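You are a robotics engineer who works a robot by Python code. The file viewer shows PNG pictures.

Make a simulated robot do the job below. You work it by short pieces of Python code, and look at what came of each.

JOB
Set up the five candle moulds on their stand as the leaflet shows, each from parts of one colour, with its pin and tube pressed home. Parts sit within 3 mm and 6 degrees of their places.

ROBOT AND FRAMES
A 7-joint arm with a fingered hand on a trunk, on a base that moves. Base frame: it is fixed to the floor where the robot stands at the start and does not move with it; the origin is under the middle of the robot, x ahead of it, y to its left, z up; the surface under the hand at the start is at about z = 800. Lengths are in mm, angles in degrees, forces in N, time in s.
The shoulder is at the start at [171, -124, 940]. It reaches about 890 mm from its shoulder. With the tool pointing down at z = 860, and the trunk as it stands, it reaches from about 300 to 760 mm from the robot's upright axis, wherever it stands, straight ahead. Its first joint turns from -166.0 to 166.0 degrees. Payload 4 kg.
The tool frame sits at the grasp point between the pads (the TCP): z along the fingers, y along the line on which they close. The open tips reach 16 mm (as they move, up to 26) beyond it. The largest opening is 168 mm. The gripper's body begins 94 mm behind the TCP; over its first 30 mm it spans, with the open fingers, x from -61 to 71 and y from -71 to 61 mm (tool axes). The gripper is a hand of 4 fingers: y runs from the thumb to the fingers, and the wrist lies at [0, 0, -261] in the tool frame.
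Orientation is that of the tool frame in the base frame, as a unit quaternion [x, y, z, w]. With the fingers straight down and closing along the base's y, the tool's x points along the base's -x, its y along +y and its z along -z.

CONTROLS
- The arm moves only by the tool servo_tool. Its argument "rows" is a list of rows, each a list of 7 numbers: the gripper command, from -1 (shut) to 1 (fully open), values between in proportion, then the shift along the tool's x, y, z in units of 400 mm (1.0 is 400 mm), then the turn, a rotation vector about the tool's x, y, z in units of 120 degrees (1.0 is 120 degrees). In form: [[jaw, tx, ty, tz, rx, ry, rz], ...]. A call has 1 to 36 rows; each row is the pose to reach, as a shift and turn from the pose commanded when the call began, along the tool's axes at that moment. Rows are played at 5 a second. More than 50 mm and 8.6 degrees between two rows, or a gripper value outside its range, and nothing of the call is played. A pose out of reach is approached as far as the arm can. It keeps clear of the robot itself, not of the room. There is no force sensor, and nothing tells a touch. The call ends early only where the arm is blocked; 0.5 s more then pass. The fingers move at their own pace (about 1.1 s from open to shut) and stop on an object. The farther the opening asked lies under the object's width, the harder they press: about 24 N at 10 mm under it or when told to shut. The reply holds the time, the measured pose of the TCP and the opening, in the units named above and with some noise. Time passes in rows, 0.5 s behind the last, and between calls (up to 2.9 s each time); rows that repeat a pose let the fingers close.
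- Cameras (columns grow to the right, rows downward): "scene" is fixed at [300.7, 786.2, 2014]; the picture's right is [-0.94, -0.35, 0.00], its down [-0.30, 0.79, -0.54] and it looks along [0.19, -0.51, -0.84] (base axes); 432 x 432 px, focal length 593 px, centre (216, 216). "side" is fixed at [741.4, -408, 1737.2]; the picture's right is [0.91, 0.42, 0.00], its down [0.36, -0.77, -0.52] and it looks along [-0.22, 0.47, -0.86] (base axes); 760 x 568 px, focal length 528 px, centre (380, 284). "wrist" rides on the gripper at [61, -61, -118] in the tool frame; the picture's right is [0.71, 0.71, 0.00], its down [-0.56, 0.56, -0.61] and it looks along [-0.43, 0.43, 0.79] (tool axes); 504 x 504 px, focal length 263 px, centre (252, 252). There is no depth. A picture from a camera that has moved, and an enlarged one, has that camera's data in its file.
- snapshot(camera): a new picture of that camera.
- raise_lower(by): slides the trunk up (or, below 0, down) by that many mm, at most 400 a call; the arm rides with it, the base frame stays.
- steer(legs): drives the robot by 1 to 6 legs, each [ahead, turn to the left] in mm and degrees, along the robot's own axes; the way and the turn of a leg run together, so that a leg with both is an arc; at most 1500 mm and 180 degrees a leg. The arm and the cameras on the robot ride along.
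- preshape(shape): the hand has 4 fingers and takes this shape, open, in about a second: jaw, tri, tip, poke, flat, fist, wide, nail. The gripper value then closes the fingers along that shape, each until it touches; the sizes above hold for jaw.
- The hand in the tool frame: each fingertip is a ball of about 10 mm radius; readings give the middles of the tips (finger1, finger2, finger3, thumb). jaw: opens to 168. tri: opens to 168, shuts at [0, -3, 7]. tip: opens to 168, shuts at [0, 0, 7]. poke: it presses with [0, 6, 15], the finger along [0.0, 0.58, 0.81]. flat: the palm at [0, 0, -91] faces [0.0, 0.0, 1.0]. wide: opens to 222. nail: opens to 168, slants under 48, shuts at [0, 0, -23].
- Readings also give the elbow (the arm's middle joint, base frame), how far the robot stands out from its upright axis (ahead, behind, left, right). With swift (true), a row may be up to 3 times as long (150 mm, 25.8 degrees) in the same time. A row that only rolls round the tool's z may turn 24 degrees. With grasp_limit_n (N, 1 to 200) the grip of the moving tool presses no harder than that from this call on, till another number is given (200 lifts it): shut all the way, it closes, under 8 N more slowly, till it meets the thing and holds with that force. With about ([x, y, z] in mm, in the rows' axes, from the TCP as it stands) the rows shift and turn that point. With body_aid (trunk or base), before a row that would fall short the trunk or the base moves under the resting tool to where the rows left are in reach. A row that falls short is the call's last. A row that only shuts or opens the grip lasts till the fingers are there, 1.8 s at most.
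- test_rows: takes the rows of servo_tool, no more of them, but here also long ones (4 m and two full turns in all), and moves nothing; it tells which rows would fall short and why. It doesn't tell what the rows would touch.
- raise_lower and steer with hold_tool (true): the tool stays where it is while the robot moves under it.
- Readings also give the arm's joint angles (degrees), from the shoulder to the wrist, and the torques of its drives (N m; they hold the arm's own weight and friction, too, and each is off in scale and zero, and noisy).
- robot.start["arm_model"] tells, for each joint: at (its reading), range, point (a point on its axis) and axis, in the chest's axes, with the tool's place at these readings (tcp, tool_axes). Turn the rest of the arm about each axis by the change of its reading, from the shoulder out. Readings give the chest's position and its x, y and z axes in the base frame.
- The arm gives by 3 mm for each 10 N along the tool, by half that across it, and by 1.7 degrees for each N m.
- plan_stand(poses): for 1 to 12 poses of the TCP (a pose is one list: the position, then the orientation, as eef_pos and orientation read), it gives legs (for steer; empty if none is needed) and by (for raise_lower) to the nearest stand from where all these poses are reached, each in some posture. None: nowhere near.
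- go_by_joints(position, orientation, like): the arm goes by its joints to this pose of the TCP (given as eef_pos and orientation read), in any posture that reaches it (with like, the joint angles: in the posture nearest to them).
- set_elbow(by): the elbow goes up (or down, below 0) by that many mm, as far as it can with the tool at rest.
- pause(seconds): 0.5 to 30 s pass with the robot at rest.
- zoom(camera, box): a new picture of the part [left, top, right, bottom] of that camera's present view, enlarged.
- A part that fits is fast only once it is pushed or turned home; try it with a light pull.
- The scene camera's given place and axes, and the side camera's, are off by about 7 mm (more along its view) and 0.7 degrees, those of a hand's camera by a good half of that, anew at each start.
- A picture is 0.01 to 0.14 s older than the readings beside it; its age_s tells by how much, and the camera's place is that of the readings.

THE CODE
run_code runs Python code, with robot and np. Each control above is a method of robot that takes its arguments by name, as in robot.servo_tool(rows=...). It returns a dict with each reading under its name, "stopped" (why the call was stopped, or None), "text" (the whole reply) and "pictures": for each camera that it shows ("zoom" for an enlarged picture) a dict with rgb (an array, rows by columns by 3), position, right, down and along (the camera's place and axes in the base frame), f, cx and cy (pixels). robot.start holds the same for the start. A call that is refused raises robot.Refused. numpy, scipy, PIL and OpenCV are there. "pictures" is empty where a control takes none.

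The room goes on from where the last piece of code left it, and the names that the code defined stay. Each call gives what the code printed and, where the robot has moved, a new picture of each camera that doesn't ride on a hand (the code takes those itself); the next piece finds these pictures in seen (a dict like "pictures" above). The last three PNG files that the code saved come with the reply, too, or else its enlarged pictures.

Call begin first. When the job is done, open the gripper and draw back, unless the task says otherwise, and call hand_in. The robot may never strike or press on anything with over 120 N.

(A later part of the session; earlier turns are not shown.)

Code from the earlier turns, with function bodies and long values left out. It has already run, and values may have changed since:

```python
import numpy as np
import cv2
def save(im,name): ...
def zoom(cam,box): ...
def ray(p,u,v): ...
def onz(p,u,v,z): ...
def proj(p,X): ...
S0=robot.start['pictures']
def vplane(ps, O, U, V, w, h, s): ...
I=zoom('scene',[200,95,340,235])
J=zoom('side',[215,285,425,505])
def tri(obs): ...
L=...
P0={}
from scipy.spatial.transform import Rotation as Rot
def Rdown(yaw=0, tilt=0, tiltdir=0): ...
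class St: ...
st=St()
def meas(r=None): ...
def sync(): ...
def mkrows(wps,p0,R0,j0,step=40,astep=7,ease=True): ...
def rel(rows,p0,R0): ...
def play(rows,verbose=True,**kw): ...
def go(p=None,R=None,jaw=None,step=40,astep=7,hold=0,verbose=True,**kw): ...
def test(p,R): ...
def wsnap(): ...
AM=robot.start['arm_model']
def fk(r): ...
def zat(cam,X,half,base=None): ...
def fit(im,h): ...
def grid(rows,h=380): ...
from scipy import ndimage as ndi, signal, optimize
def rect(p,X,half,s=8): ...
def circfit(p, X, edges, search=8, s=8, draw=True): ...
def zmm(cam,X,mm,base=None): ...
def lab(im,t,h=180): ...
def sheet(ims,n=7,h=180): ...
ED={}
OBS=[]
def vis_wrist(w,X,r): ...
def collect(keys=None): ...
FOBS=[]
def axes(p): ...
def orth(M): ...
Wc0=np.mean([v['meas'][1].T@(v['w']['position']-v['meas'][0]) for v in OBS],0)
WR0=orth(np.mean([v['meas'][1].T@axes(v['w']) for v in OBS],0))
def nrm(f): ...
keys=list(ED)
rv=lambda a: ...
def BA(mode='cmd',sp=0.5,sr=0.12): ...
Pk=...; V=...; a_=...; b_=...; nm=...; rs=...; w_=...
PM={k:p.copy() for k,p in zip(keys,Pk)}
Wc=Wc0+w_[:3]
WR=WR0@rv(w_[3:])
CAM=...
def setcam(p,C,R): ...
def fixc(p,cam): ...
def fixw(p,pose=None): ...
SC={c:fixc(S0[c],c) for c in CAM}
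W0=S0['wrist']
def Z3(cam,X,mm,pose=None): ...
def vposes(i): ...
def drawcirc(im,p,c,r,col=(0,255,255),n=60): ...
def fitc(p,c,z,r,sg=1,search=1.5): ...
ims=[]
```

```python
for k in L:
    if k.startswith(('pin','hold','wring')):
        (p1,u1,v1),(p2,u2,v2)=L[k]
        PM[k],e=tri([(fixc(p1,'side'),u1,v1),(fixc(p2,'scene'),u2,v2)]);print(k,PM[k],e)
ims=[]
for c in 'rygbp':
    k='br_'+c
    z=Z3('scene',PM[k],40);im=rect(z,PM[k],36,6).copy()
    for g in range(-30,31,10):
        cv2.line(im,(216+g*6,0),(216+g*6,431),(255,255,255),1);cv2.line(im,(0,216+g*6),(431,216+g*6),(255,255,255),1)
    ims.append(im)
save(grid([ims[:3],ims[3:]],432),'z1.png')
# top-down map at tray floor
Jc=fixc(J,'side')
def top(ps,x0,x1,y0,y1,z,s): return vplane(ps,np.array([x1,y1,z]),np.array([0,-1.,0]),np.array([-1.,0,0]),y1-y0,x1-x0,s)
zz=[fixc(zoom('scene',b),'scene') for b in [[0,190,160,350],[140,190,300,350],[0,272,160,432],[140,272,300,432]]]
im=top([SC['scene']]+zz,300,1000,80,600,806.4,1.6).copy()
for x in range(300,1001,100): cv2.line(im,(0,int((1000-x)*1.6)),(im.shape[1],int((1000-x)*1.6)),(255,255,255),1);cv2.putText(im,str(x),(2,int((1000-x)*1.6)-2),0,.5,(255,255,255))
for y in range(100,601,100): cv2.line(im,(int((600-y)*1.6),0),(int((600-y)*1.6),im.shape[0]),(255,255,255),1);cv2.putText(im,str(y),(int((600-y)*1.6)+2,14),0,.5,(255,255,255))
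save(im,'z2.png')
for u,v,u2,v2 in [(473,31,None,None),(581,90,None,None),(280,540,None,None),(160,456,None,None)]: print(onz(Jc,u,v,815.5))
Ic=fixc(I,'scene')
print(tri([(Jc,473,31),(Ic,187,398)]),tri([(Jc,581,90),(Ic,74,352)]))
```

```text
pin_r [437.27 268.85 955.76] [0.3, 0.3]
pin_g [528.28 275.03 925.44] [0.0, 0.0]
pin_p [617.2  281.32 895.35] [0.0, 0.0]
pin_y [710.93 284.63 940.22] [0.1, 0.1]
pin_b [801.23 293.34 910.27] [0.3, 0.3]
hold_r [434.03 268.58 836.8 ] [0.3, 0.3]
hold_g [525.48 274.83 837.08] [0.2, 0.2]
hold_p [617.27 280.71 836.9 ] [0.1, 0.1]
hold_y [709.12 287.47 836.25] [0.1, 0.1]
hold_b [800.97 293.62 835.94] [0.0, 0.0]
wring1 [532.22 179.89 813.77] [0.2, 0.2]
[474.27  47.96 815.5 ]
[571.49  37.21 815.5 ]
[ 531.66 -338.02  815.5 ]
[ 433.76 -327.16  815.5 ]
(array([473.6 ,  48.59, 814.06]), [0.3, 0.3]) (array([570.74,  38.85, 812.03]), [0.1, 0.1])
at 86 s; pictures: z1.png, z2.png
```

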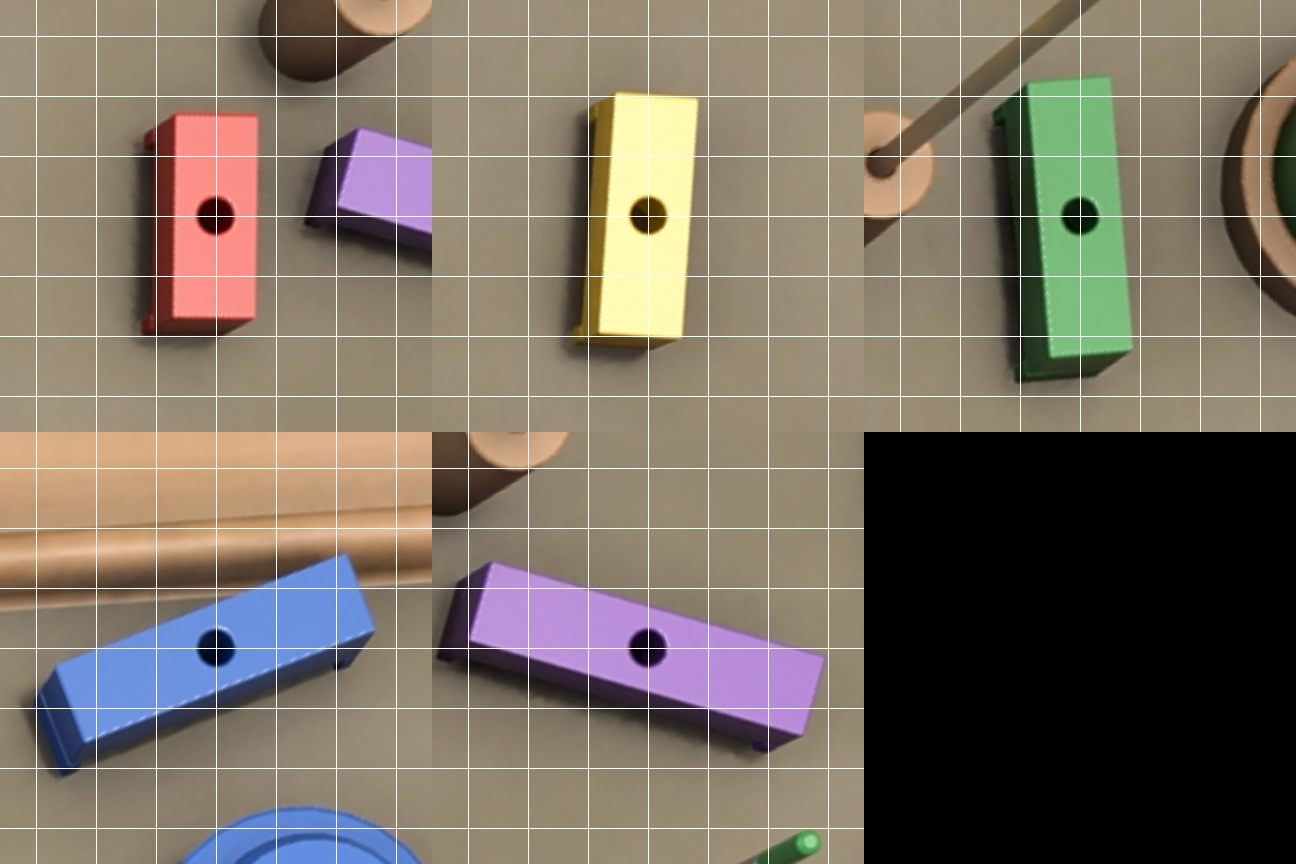

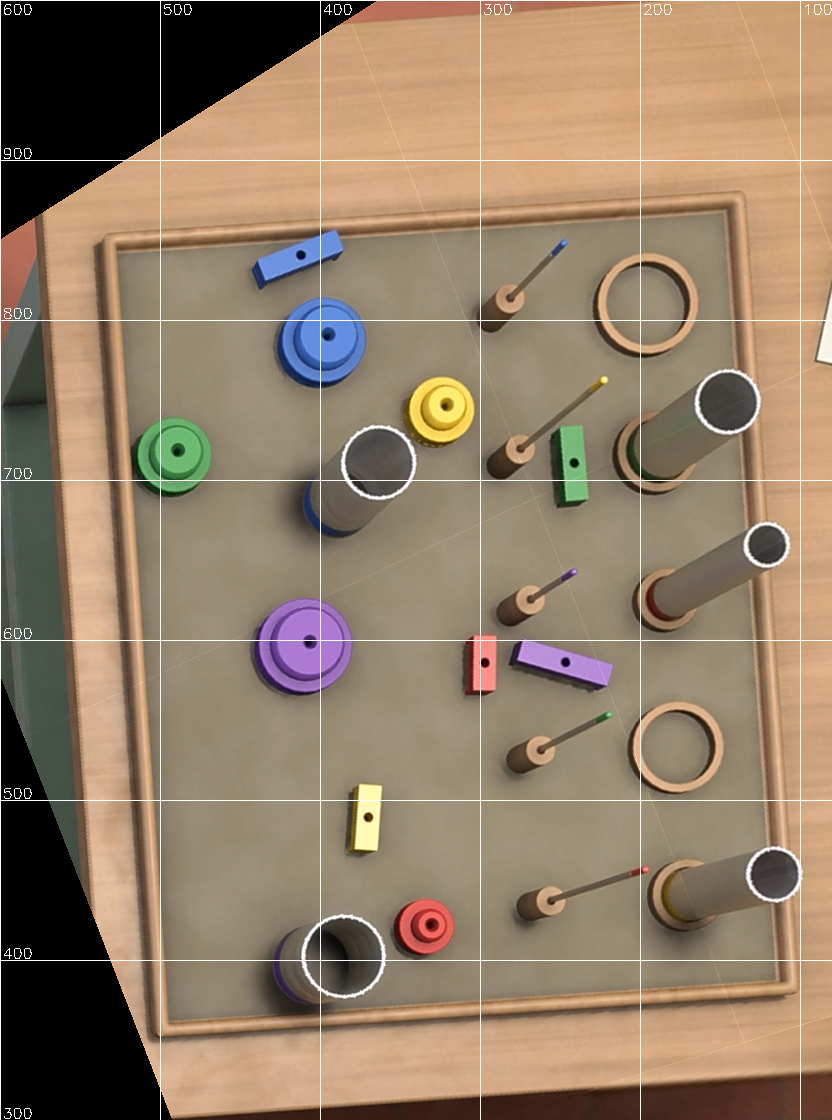

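```python
go([450,50,1040],Rdown(0))
print(test([300,400,1040],Rdown(0)))
go([420,330,1040],Rdown(0))
go([180,480,1020],Rdown(-30))
go([150,500,900],Rdown(-60),hold=1)
w1=fixw(wsnap());save(fit(w1['rgb'],900),'z1.png')
def gridon(im,x0,x1,y0,y1,s,d=200):
    im=im.copy()
    for x in range(int(np.ceil(x0/d)*d),x1+1,d): cv2.line(im,(0,int((x1-x)*s)),(im.shape[1],int((x1-x)*s)),(255,255,255),1);cv2.putText(im,str(x),(2,int((x1-x)*s)-2),0,.45,(255,255,0))
    for y in range(int(np.ceil(y0/d)*d),y1+1,d): cv2.line(im,(int((y1-y)*s),0),(int((y1-y)*s),im.shape[0]),(255,255,255),1);cv2.putText(im,str(y),(int((y1-y)*s)+2,14),0,.45,(255,255,0))
    return im
a=gridon(top([SC['side']],-1200,1800,-1200,2000,0,0.3),-1200,1800,-1200,2000,0.3)
b=gridon(top([SC['scene']],-1200,1800,-1800,1000,0,0.3),-1200,1800,-1800,1000,0.3)
save(np.hstack([a,b]),'z2.png')
```

```text
at [ 448.3   51.2 1039.1] err [-1.7  1.2 -0.9] rot [-0.   -0.   -0.23] gap 167.8 q [-88.3, 105.0, 19.3, 63.9, -0.8, 96.7, -105.8]
every row is in reach
fingertips at the last pose, as now bent (base frame): [[207.0, 400.0, 1034.0], [301.0, 494.0, 1033.0], [395.0, 400.0, 1034.0], [300.0, 306.0, 1033.0]]
at [ 421.8  328.3 1039. ] err [ 1.8 -1.7 -1. ] rot [ 0.    0.   -0.23] gap 167.8 q [-97.6, 74.4, 24.0, 57.3, -0.6, 98.8, -66.2]
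at [ 180.9  479.2 1019.5] err [ 0.9 -0.8 -0.5] rot [-0.25 -0.05 -0.27] gap 167.8 q [-124.2, 66.5, 19.3, 67.9, -1.1, 93.0, -0.9]
STOPPED stopped in row 6: the arm was blocked (arm near the robot's body); the commanded pose is now the measured one
time: 94.8
eef_pos: [163.9, 491.1, 951.0]
orientation: [0.401, 0.916, -0.005, 0.0]
finger_gap: 167.8
shape: jaw
fingertips: [[93.7, -0.9, 7.0], [0.2, 94.4, 7.6], [-94.1, -0.5, 6.0], [-0.2, -94.1, 7.0]]
joint angles: [-125.0, 64.3, 19.6, 81.6, 0.1, 79.3, 17.9]
joint torques: [0.47, 0.29, -12.18, -6.03, 0.15, 0.01, -0.1]
elbow: [23.8, 242.6, 1234.0]
joints allow a turn about the tool's z of: [10.0, -190.0]
trunk travel left (down, up): [-481.0, 109.0]
robot x, y, heading: [-1.9, 1.8, -0.0]
stands out: [255.0, 255.0, 576.0, 267.0]
chest position: [-0.4, 1.1, 996.8]
chest axes: [[1.0, 0.0, 0.0004], [0.0, 1.0, -0.0006], [-0.0004, 0.0006, 1.0]]
stopped in row 6: the arm was blocked (arm near the robot's body); the commanded pose is now the measured one
at [163.9 491.1 951. ] err [0. 0. 0.] rot [0. 0. 0.] gap 167.8 q [-125.0, 64.3, 19.6, 81.6, 0.1, 79.3, 17.9]
at 95 s; pictures: scene, side, z1.png, z2.png
```

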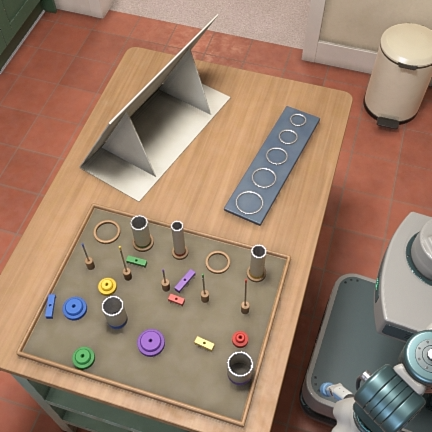

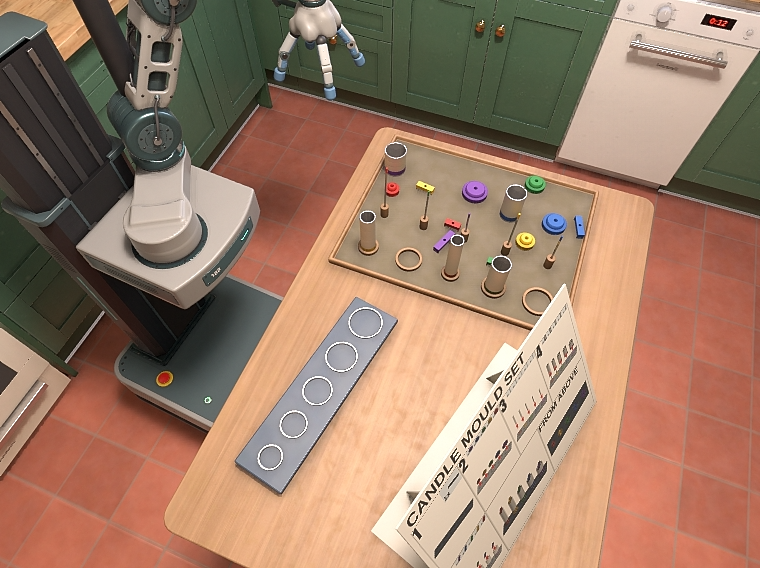

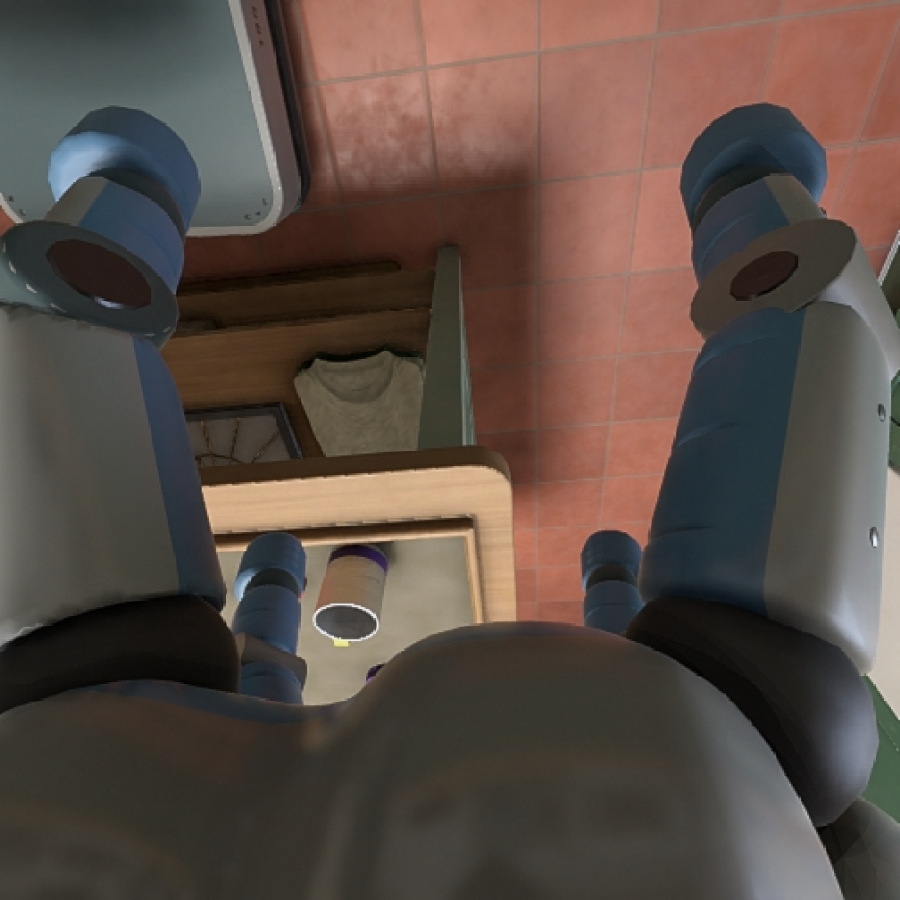

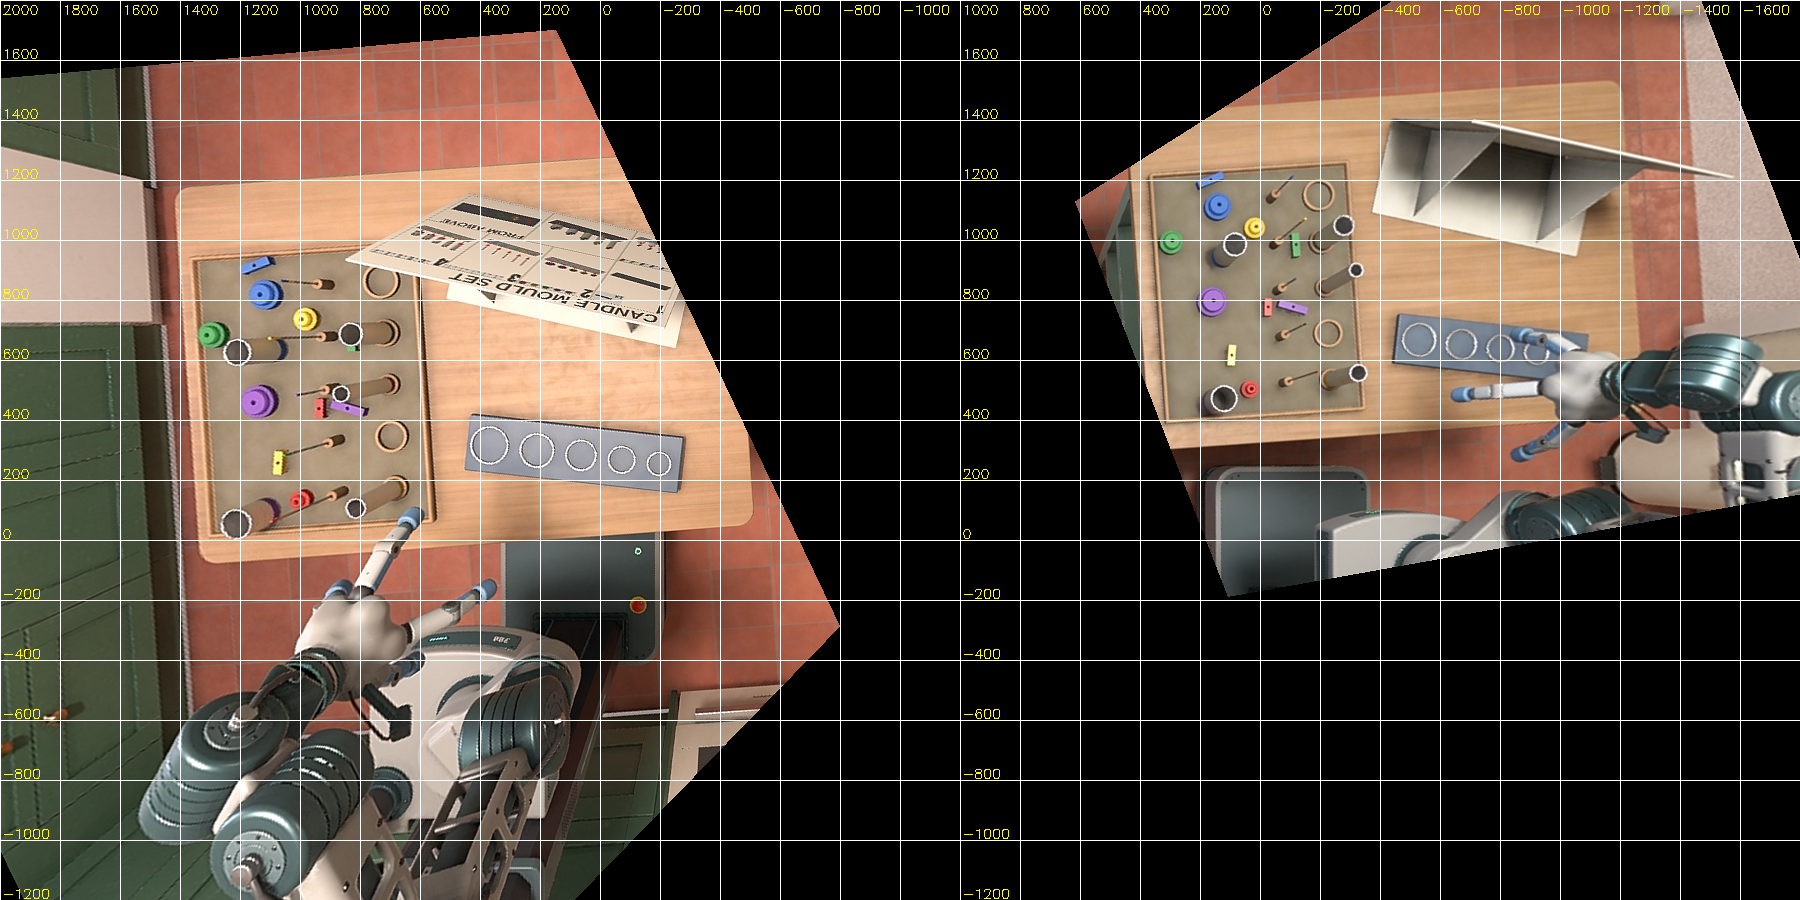

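```python
pose1=(st.p.copy(),st.R.copy())
T1=fixw(zoom('wrist',[90,100,300,310]));save(fit(T1['rgb'],900),'z1.png')
go([200,480,1020],Rdown(-45),hold=1)
go([230,400,1040],Rdown(-45),hold=1)
T2=fixw(zoom('wrist',[130,90,380,340]));save(fit(T2['rgb'],900),'z2.png')
print(st.last['text'])
```

```text
at [ 197.8  480.7 1018.3] err [-2.2  0.7 -1.7] rot [-0.21  0.09  0.08] gap 167.8 q [-119.4, 62.7, 18.0, 70.8, -0.2, 91.2, 11.8]
at [ 229.2  400.2 1039.4] err [-0.8  0.2 -0.6] rot [-0.15 -0.06  0.08] gap 167.8 q [-117.3, 71.6, 6.9, 81.2, -0.6, 92.0, 1.1]
time: 97.4
eef_pos: [229.2, 400.2, 1039.4]
orientation: [0.382, 0.924, -0.001, 0.001]
finger_gap: 167.8
shape: jaw
fingertips: [[93.7, -0.9, 7.0], [0.2, 94.4, 7.6], [-94.1, -0.5, 6.0], [-0.2, -94.1, 7.0]]
joint angles: [-117.3, 71.6, 6.9, 81.2, -0.6, 92.0, 1.1]
joint torques: [0.76, 0.4, -9.24, -6.32, 0.02, 0.04, 0.01]
elbow: [32.6, 195.9, 1255.1]
joints allow a turn about the tool's z of: [170.0, -200.0]
trunk travel left (down, up): [-481.0, 109.0]
robot x, y, heading: [-1.9, 1.8, -0.0]
stands out: [311.0, 255.0, 481.0, 267.0]
chest position: [-0.1, 0.0, 997.8]
chest axes: [[1.0, 0.0, 0.0001], [0.0, 1.0, -0.0001], [-0.0001, 0.0001, 1.0]]
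at 97 s; pictures: scene, side, z1.png, z2.png
```

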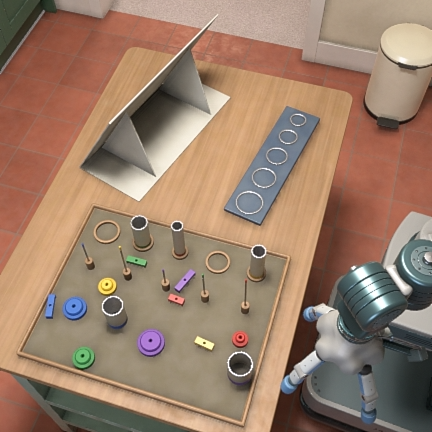

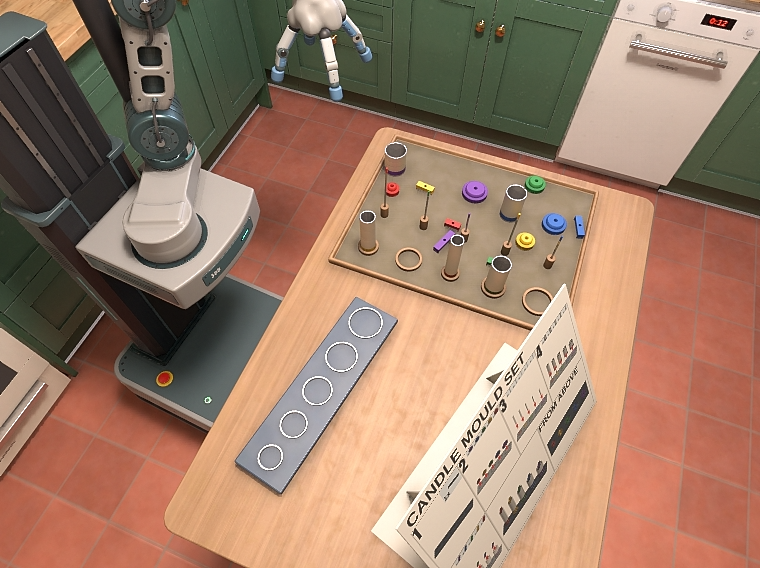

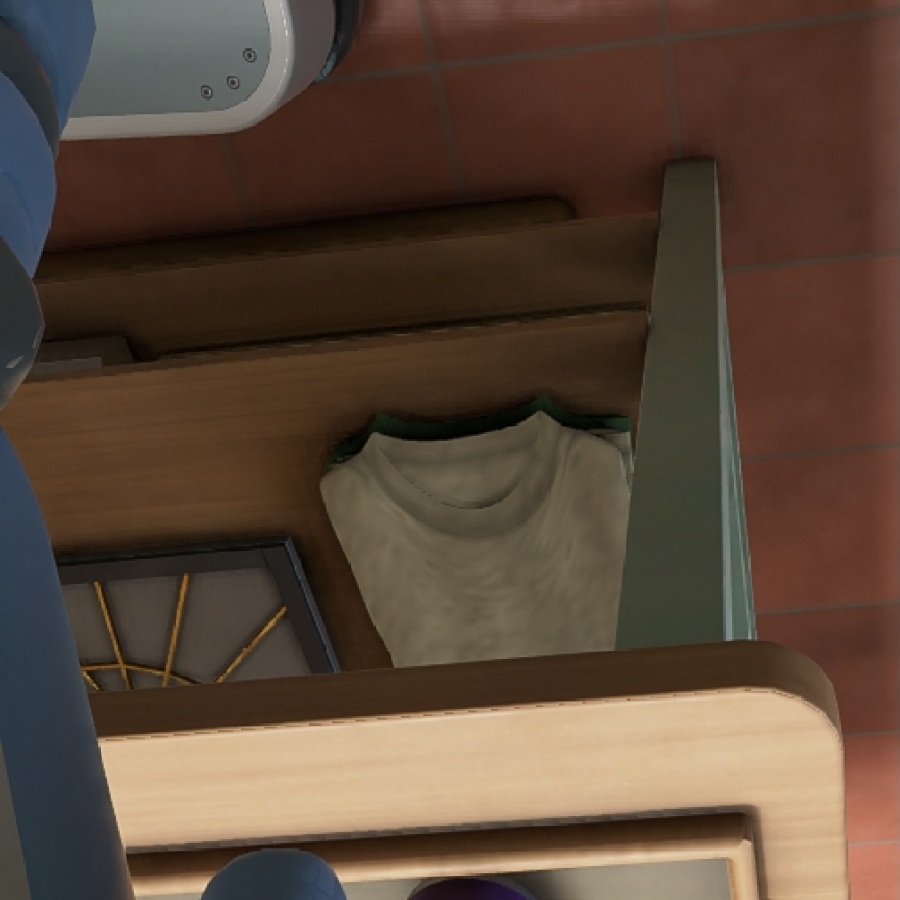

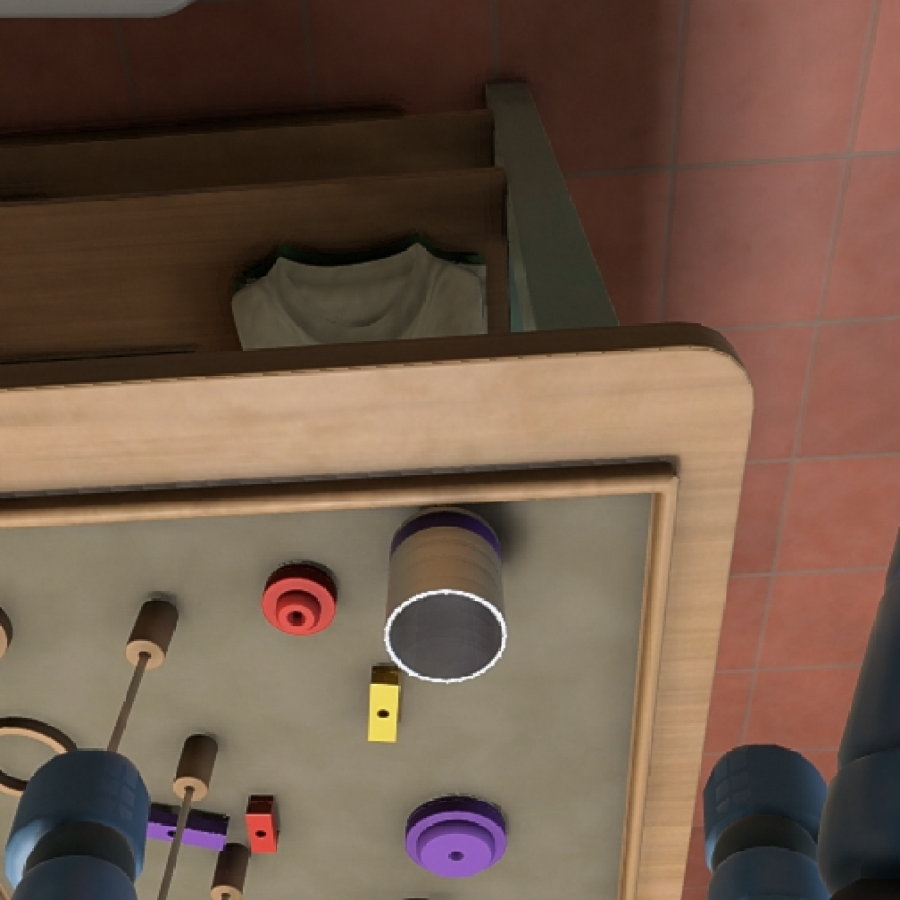

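```python
s=504/900
for n,a,b in [('leg in',(665,162),(485,86)),('leg out',(716,158),(527,82)),('shelf1',(657,214),(490,111)),('shelf2',(646,311),(503,169)),('low',(560,198),(392,106)),('shirt',(541,410),(415,243))]:
    print(n,tri([(T1,a[0]*s,a[1]*s),(T2,b[0]*s,b[1]*s)]), onz(T1,a[0]*s,a[1]*s,0))
print('low edge floor',onz(T1,50*s,253*s,0),onz(T1,50*s,253*s,30))
print('top edge',onz(T2,0,390*s,800),onz(T2,650*s,349*s,800))
for ps in [[[835,416,825]],[[835,416,825],[712,494,825],[485,-295,825]],[[835,416,825],[712,494,825],[485,-295,1090]]]:
    print(robot.plan_stand(poses=[p+[0,1,0,0] for p in ps])['text'])
```

```text
leg in (array([346.25, 453.98,  -9.72]), [1.9, 1.9]) [342.39 453.22   0.  ]
leg out (array([340.7 , 499.67,   3.54]), [1.1, 1.1]) [340.72 498.98   0.  ]
shelf1 (array([337.46, 452.21, 174.6 ]), [0.0, 0.0]) [387.25 443.37   0.  ]
shelf2 (array([338.55, 452.72, 378.63]), [0.8, 0.8]) [477.93 427.3    0.  ]
low (array([368.63, 353.53,  -3.11]), [2.6, 2.6]) [369.8  355.64   0.  ]
shirt (array([383.1 , 385.16, 419.65]), [0.2, 0.2]) [577.54 312.87   0.  ]
low edge floor [ 401.58 -131.06    0.  ] [ 392.62 -113.44   30.  ]
top edge [321.7  221.86 800.  ] [303.88 487.5  800.  ]
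legs: [[0.0, 29.4], [1376.8, 0.0], [0.0, -14.4]]
by: 100.0
legs: None
by: None
legs: None
by: None
at 97 s; pictures: scene, side
```

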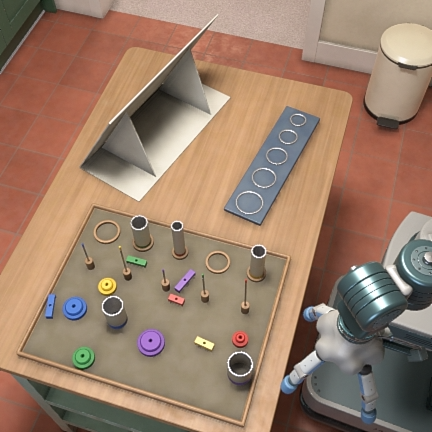

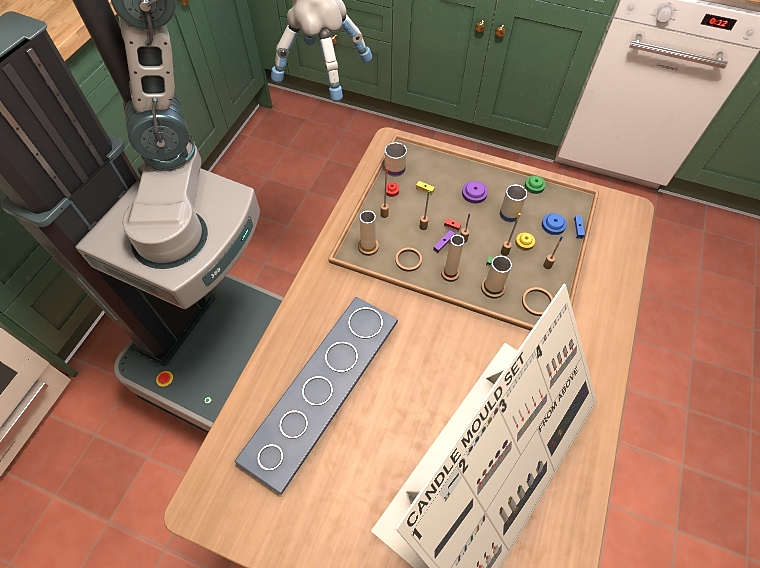

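```python
def base(): return st.last['robot x, y, heading']
r=robot.raise_lower(by=95);st.last=r;sync();print(r['stopped'],r['eef_pos'],r['chest position'])
go([380,200,1130],Rdown(-20))
go([400,-60,1130],Rdown(0),jaw=0,hold=1)
print(st.last['stands out'],st.last['elbow'])
r=robot.steer(legs=[[-15,0]]);st.last=r;sync();print(r['stopped'],base())
r=robot.steer(legs=[[0,45]]);st.last=r;sync();print(r['text'])
```

```text
None [229.4, 399.4, 1132.9] [-1.0, 0.2, 1091.1]
at [ 380.5  202.6 1130.9] err [0.5 2.6 0.9] rot [0.27 0.19 0.08] gap 167.8 q [-98.1, 90.8, 5.9, 81.7, 6.7, 92.6, -69.3]
at [ 399.3  -58.1 1128.6] err [-0.7  1.9 -1.4] rot [ 0.57 -0.11 -0.11] gap 84.2 q [-76.8, 111.9, 12.5, 73.3, 6.9, 94.5, -131.9]
[489.0, 255.0, 267.0, 267.0] [172.3, 111.4, 1333.0]
None [-14.4, 0.8, -0.0]
time: 107.2
eef_pos: [299.1, 253.7, 1129.3]
orientation: [-0.399, 0.917, 0.005, -0.001]
finger_gap: 84.2
shape: jaw
fingertips: [[51.6, -0.2, 5.2], [0.1, 52.2, 6.1], [-50.9, 0.6, 6.7], [-0.2, -51.8, 6.5]]
joint angles: [-76.9, 111.9, 12.3, 73.6, 6.6, 94.2, -131.4]
joint torques: [-0.09, 0.24, -10.41, -6.19, 0.05, -0.01, -0.05]
elbow: [23.1, 203.6, 1332.9]
trunk travel left (down, up): [-569.0, 21.0]
robot x, y, heading: [-12.0, 0.7, 47.1]
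stands out: [490.0, 255.0, 267.0, 267.0]
chest position: [-15.7, -0.8, 1085.7]
chest axes: [[0.6807, 0.7326, 0.0], [-0.7326, 0.6807, -0.0002], [-0.0002, 0.0001, 1.0]]
at 107 s; pictures: scene, side
```

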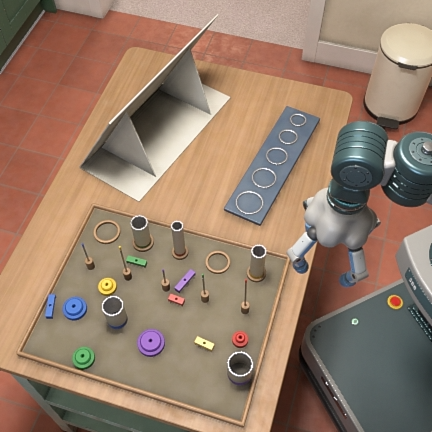

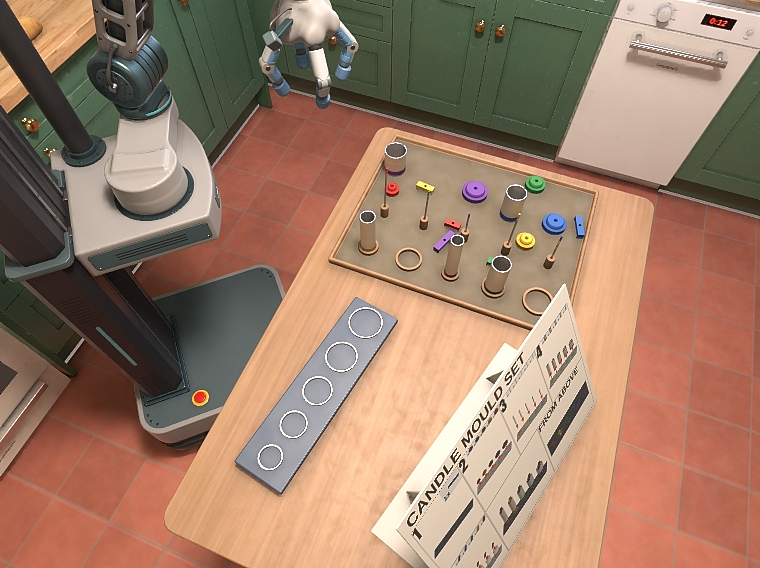

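```python
def steer(legs):
    r=robot.steer(legs=legs);st.last=r;sync();print(r['stopped'],base(),r['chest position']);return r['stopped'] is None
ok=steer([[0,94-47.1]])
if ok: ok=steer([[205,0]])
```

```text
None [-18.5, -3.9, 94.3] [-15.6, -0.9, 1085.7]
None [-28.4, 204.6, 93.4] [-29.7, 202.5, 1085.6]
at 111 s; pictures: scene, side
```

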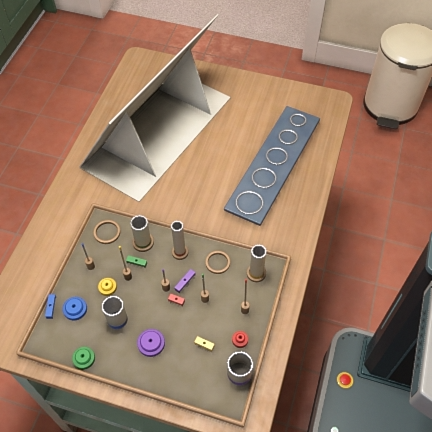

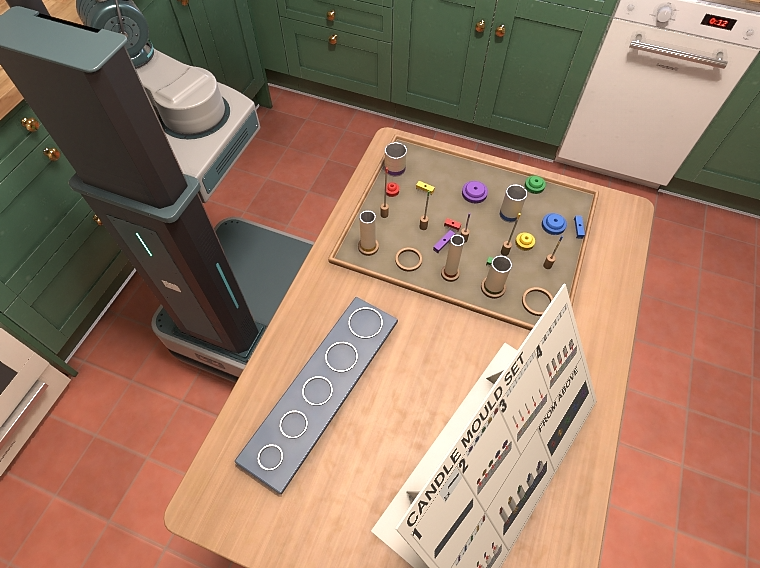

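```python
ok=steer([[0,3.84-93.4]])
def head():
    c=st.last['chest axes'][0];return np.degrees(np.arctan2(c[1],c[0]))
print(head())
if ok and abs(head()-3.84)>0.5: ok=steer([[0,3.84-head()]]);print(head())
if ok: ok=steer([[70,0]]);print(head())
def gapfront():
    c=np.array(st.last['chest position'][:2]);n=np.array([np.cos(np.radians(3.84)),np.sin(np.radians(3.84))])
    return (np.array([337.5,452.2])-c)@n-255
print(gapfront())
```

```text
None [-31.0, 201.3, 2.2] [-28.7, 204.6, 1085.7]
2.2809919692848433
None [-31.3, 204.3, 3.8] [-28.6, 204.4, 1085.7]
3.8357981348029098
None [43.5, 208.6, 3.9] [41.9, 207.6, 1086.0]
3.8357981348029098
56.31734501594559
at 118 s; pictures: scene, side
```

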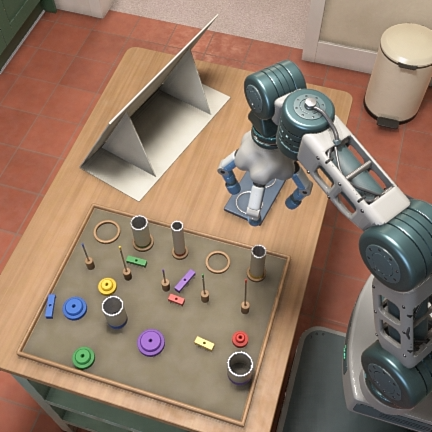

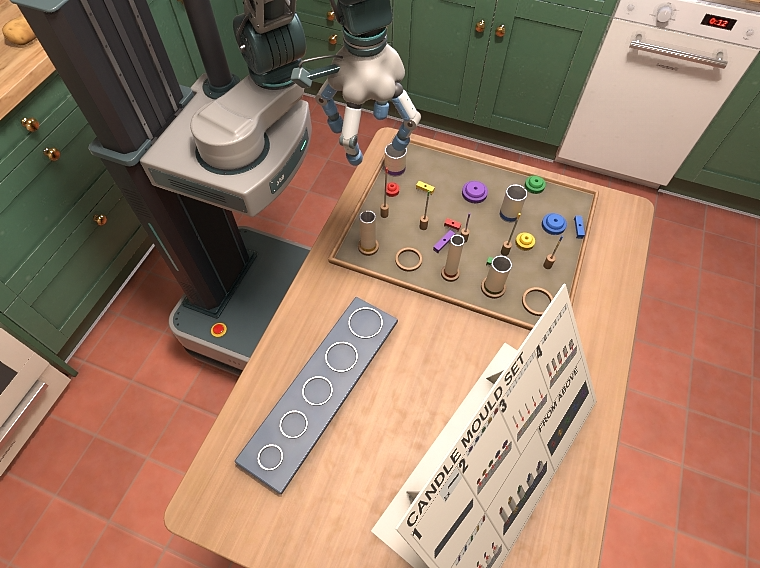

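```python
ok=steer([[36,0]]);print(gapfront(),head())
go([500,250,1020],Rdown(0),jaw=1,hold=3)
def locate(keys_=None,search=5,verbose=True,show=None):
    # PnP of the TCP from known landmarks; returns measured pose in the map frame
    w=fixw(W0);ob=[]
    for k in keys_ or [k for k in ED if k in PM]:
        R=max(e[0] for e in ED[k])
        if keys_ is None and not vis_wrist(w,PM[k],R*0.8): continue
        z=Z3('wrist',PM[k],R+10);f=circfit(z,PM[k],ED[k],search=search)
        if show is not None: show.append(lab(f['im'],'%s %.2f'%(k,f['score'])))
        if f['score']>0.6: ob.append((k,nrm(f)))
    def res(x):
        p=st.p+x[:3];R=rv(x[3:])@st.R;C=p+R@Wc;Rc=R@WR;o=[]
        for k,n in ob:
            X=Rc.T@(PM[k]-C);o.append((X[:2]/X[2]-n)*X[2]/0.1)
        return np.r_[np.ravel(o),x[:3]/3,x[3:]/0.5]
    so=optimize.least_squares(res,np.zeros(6),loss='soft_l1')
    if verbose: print('locate n=%d'%len(ob),'d',so.x,'maxres',np.abs(so.fun[:-6]).max()*0.1 if ob else None)
    return so.x,len(ob)
x,n=locate()
for k,z in [('br_b',825),('base_b',825),('base_g',825),('ring_r',1095),('tube_p',850),('tube_y',900),('base_r',825)]:
    print(k,test(np.r_[PM[k][:2],z],Rdown(0)).split('\nfingertips')[0])
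```

```text
None [77.3, 210.1, 4.0] [77.4, 210.6, 1085.1]
20.69613259130557 3.74395006100353
at [ 499.6  250.1 1018.8] err [-0.4  0.1 -1.2] rot [-0.23  0.11  0.11] gap 167.7 q [-126.3, 135.0, 44.2, 46.1, 41.9, 89.7, -136.8]
locate n=12 d [-0.15  0.13 -1.35 -0.15 -0.02  0.03] maxres 0.08501029358926573
br_b would fall short: row 5 (row 5: the arm can't take that pose from this posture; short by 6.0 mm and 0.0 degrees; no clear posture reaches the last pose from here; it does with the base 100.0 mm ahead and 0.0 to the left; it does with the tool turned by [11.0, -11.0, 0.0] degrees about the base axes; with body_aid the robot looks for a place from which the rows are in reach)
base_b every row is in reach
base_g every row is in reach
ring_r every row is in reach
tube_p would fall short: row 1, 2, 3 (row 1: the arm would meet the robot's body; short by 31.0 mm and 0.0 degrees; another posture of the arm reaches the last pose; with body_aid the robot looks for a place from which the rows are in reach)
tube_y would fall short: row 1, 2 (row 1: joint 2, 7 at its end (1 is at the shoulder); short by 30.0 mm and 0.0 degrees; another posture of the arm reaches the last pose; with body_aid the robot looks for a place from which the rows are in reach)
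base_r would fall short: row 1, 2, 3 (row 1: the arm would meet the robot's body; short by 18.0 mm and 0.0 degrees; another posture of the arm reaches the last pose; with body_aid the robot looks for a place from which the rows are in reach)
at 121 s; pictures: scene, side, 368_zoom.png, 369_zoom.png, 370_zoom.png
```

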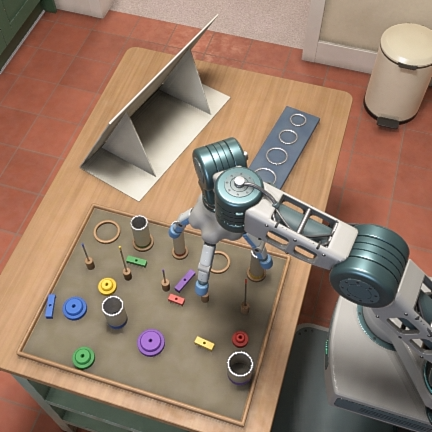

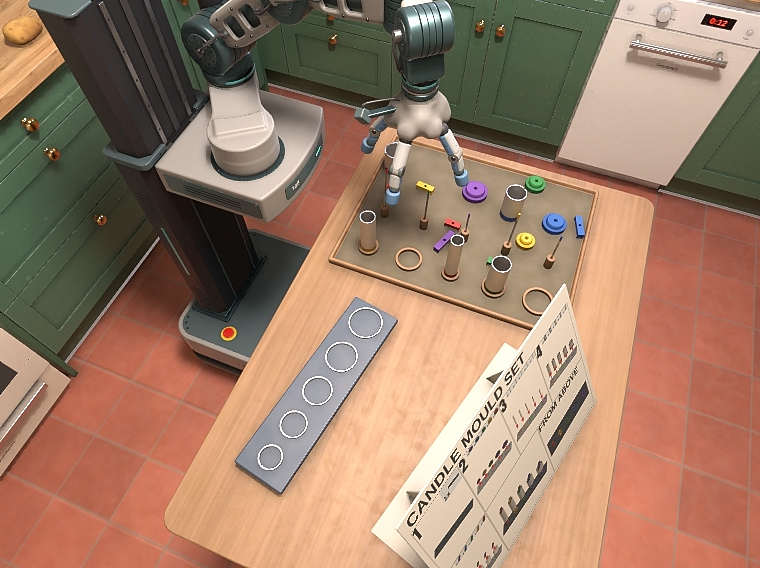

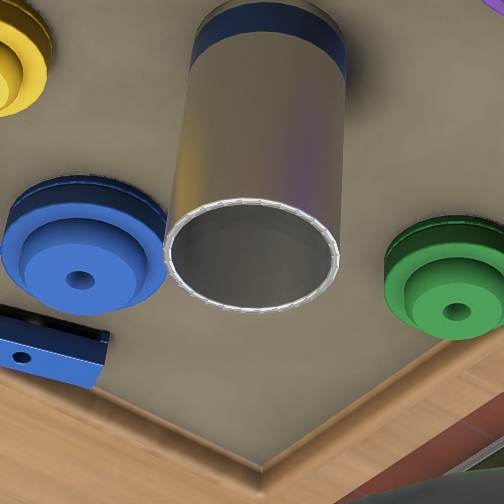

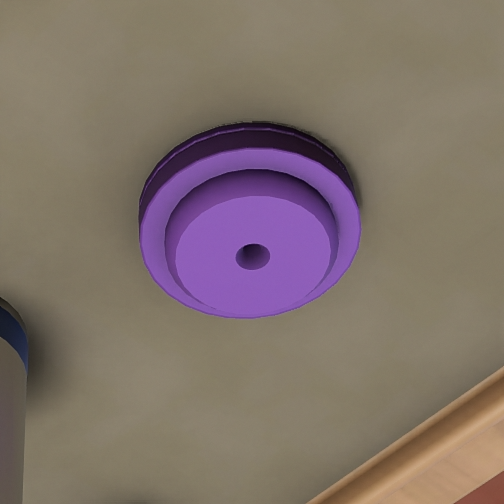

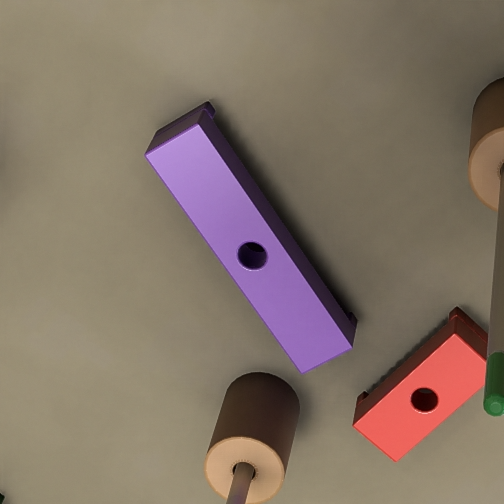

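```python
def fkq(q,r=None):
    r=r or st.last
    q=np.array(q,float)-np.array(AM['at']);T=np.eye(4);pts=[]
    for qi,pt,ax in zip(q,AM['point'],AM['axis']):
        pts.append(T[:3,:3]@np.array(pt)+T[:3,3])
        ax=np.array(ax)/np.linalg.norm(ax);Ri=Rot.from_rotvec(ax*np.radians(qi)).as_matrix()
        Ti=np.eye(4);Ti[:3,:3]=Ri;Ti[:3,3]=np.array(pt)-Ri@np.array(pt);T=T@Ti
    C=np.array(r['chest axes']).T;c=np.array(r['chest position'])
    return c+C@(T[:3,:3]@np.array(AM['tcp'])+T[:3,3]),C@T[:3,:3]@np.array(AM['tool_axes']).T,[c+C@p for p in pts]
def ik(p,R,q2):
    best=None
    for q7 in [-120,0,120]:
        def f(x):
            q=np.r_[x[0],q2,x[1:]];pp,RR_,_=fkq(q)
            return np.r_[pp-p,np.degrees(Rot.from_matrix(RR_@R.T).as_rotvec())*3,x[3]*0.05]
        lo=np.array(AM['range'])[[0,2,3,4,5,6]]
        so=optimize.least_squares(f,[-q2/2,10,95,0,75,q7],bounds=(lo[:,0],lo[:,1]))
        if best is None or so.cost<best.cost: best=so
    return np.r_[best.x[0],q2,best.x[1:]],np.sqrt(2*best.cost)
def goj(p,R,q2=None,like=None):
    if like is None:
        like,e=ik(np.array(p,float),R,q2);print('like',like,round(e,1))
    r=robot.go_by_joints(position=[float(a) for a in p],orientation=[float(a) for a in Rot.from_matrix(R).as_quat()],like=[float(a) for a in like])
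    st.last=r;st.p,st.R=np.array(p,float),R;pm,Rm=meas()
    print(r['stopped'],pm,r['joint angles'],r['chest position'])
    if r['stopped'] or np.linalg.norm(pm-st.p)>4: sync()
for k,z in [('base_r',825),('tube_p',860),('tube_y',900),('pin_r',950),('pin_r',1020),('base_b',825),('ring_r',825),('ring_r',1090),('ring_p',825)]:
    print(k,z,[ (lambda a:(a[0].round(0).astype(int).tolist(),round(a[1])))(ik(np.r_[PM[k][:2],z],Rdown(0),q2)) for q2 in (-20,-70)])
go([540,280,1140],Rdown(0),jaw=0)
goj([540,280,1140],Rdown(0),q2=-60)
```

```text
base_r 825 [([-8, -20, 11, 147, -3, 34, -57], 43), ([22, -70, 10, 147, -1, 25, -37], 7)]
tube_p 860 [([-20, -20, 1, 147, -2, 41, -44], 33), ([8, -70, 1, 146, 0, 33, -25], 0)]
tube_y 900 [([24, -20, -11, 147, -3, 54, -87], 37), ([51, -70, -10, 147, -1, 44, -67], 3)]
pin_r 950 [([5, -20, -27, 147, -3, 65, -68], 21), ([32, -70, -19, 143, 0, 56, -49], 0)]
pin_r 1020 [([2, -20, -41, 143, 0, 78, -69], 0), ([32, -70, -25, 133, 0, 72, -49], 0)]
base_b 825 [([3, -20, 59, 59, 0, 62, -69], 0), ([42, -70, 83, 14, 11, 78, -69], 22)]
ring_r 825 [([74, -20, 46, 84, 0, 51, -140], 0), ([115, -70, 68, 41, 0, 71, -131], 0)]
ring_r 1090 [([74, -20, 34, 48, 0, 98, -140], 0), ([114, -70, 54, 15, 1, 103, -132], 28)]
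ring_p 825 [([45, -20, 17, 136, 0, 28, -111], 0), ([82, -70, 27, 117, 0, 36, -98], 0)]
at [ 539.   277.9 1139.7] err [-1.  -2.1 -0.3] rot [0.   0.11 0.  ] gap 89.8 q [-54.0, 71.1, 0.4, 86.1, 0.6, 93.4, -104.1]
like [ 33.89 -60.    -4.73  91.83  -0.04  92.9  -60.11] 0.0
None [ 540.6  279.  1139.8] [31.5, -57.4, -6.1, 93.1, 1.8, 92.8, -62.4] [77.8, 211.0, 1086.0]
at 126 s; pictures: scene, side
```

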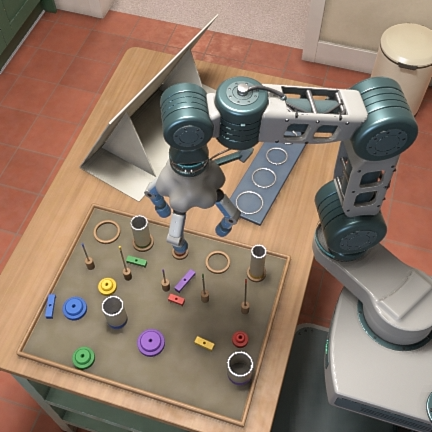

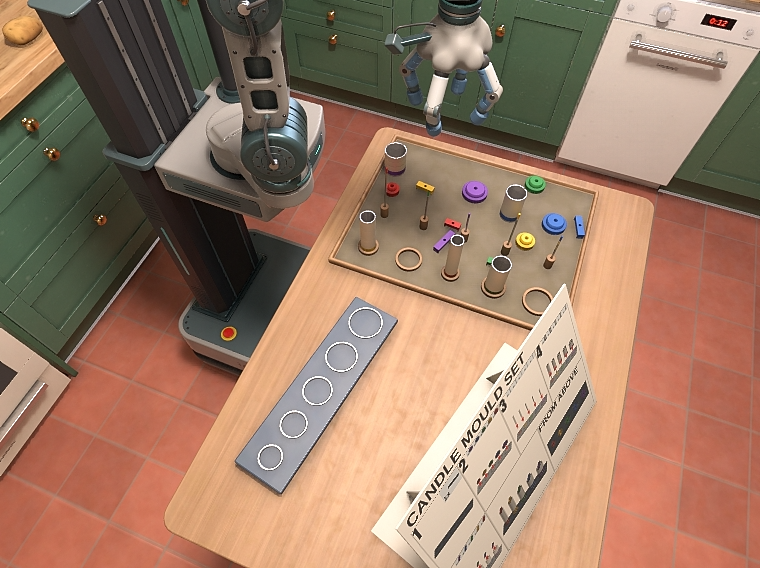

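```python
go([540,250,1020],Rdown(0),hold=1)
def jawof(g): return g/84.-1
ims=[];FS=[]
for g in [4,30,60,90]:
    go(jaw=jawof(g),hold=5);print(st.last['fingertips'])
    w=setcam(wsnap(),Wc,WR)   # in the tool frame
    FS.append(w)
    row=[]
    for O,U in [(np.array([-0.,-110,-120]),np.array([0,1.,0]))]:
        im=vplane([w],O,U,np.array([0,0,1.]),220,150,3).copy()
        for a in range(0,221,20): cv2.line(im,((a+10)*3,0),((a+10)*3,449),(255,255,255),1);cv2.putText(im,str(a-100),((a+10)*3+2,12),0,.4,(255,255,0))
        for a in range(0,151,20): cv2.line(im,(0,a*3),(659,a*3),(255,255,255),1);cv2.putText(im,str(a-120),(2,a*3-2),0,.4,(255,255,0))
        ims.append(im)
save(grid([ims[:2],ims[2:]],450),'z1.png')
```

```text
at [ 538.9  249.  1019.2] err [-1.1 -1.  -0.8] rot [0.11 0.   0.11] gap 83.4 q [38.2, -60.3, -4.8, 116.0, -0.3, 68.7, -64.1]
at [ 539.   249.1 1019.6] err [-1.  -0.9 -0.4] rot [ 0.11 -0.11  0.11] gap 6.7 q [38.1, -60.3, -4.8, 116.0, -0.2, 68.7, -64.1]
[[11.4, -0.2, 5.2], [-0.5, 9.7, 4.7], [-10.6, 0.5, 6.0], [-0.2, -9.6, 5.7]]
at [ 539.   249.1 1019.6] err [-1.  -0.9 -0.4] rot [ 0.11 -0.11  0.11] gap 30.3 q [38.1, -60.3, -4.8, 116.0, -0.2, 68.7, -64.1]
[[25.1, -0.4, 7.1], [0.8, 24.2, 7.3], [-23.6, -0.3, 7.2], [-0.8, -24.4, 5.8]]
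at [ 539.   249.1 1019.6] err [-1.  -0.9 -0.4] rot [ 0.11 -0.11  0.11] gap 59.9 q [38.1, -60.3, -4.8, 116.0, -0.2, 68.7, -64.1]
[[38.8, -0.5, 7.4], [0.2, 39.0, 7.4], [-38.3, 0.2, 7.1], [0.1, -38.7, 6.9]]
at [ 539.   249.1 1019.6] err [-1.  -0.9 -0.4] rot [ 0.11 -0.11  0.11] gap 88.8 q [38.1, -60.3, -4.8, 116.0, -0.2, 68.7, -64.1]
[[54.0, 0.2, 7.0], [-0.4, 54.8, 6.6], [-54.3, -0.3, 7.3], [0.2, -54.5, 6.0]]
at 137 s; pictures: scene, side, z1.png
```

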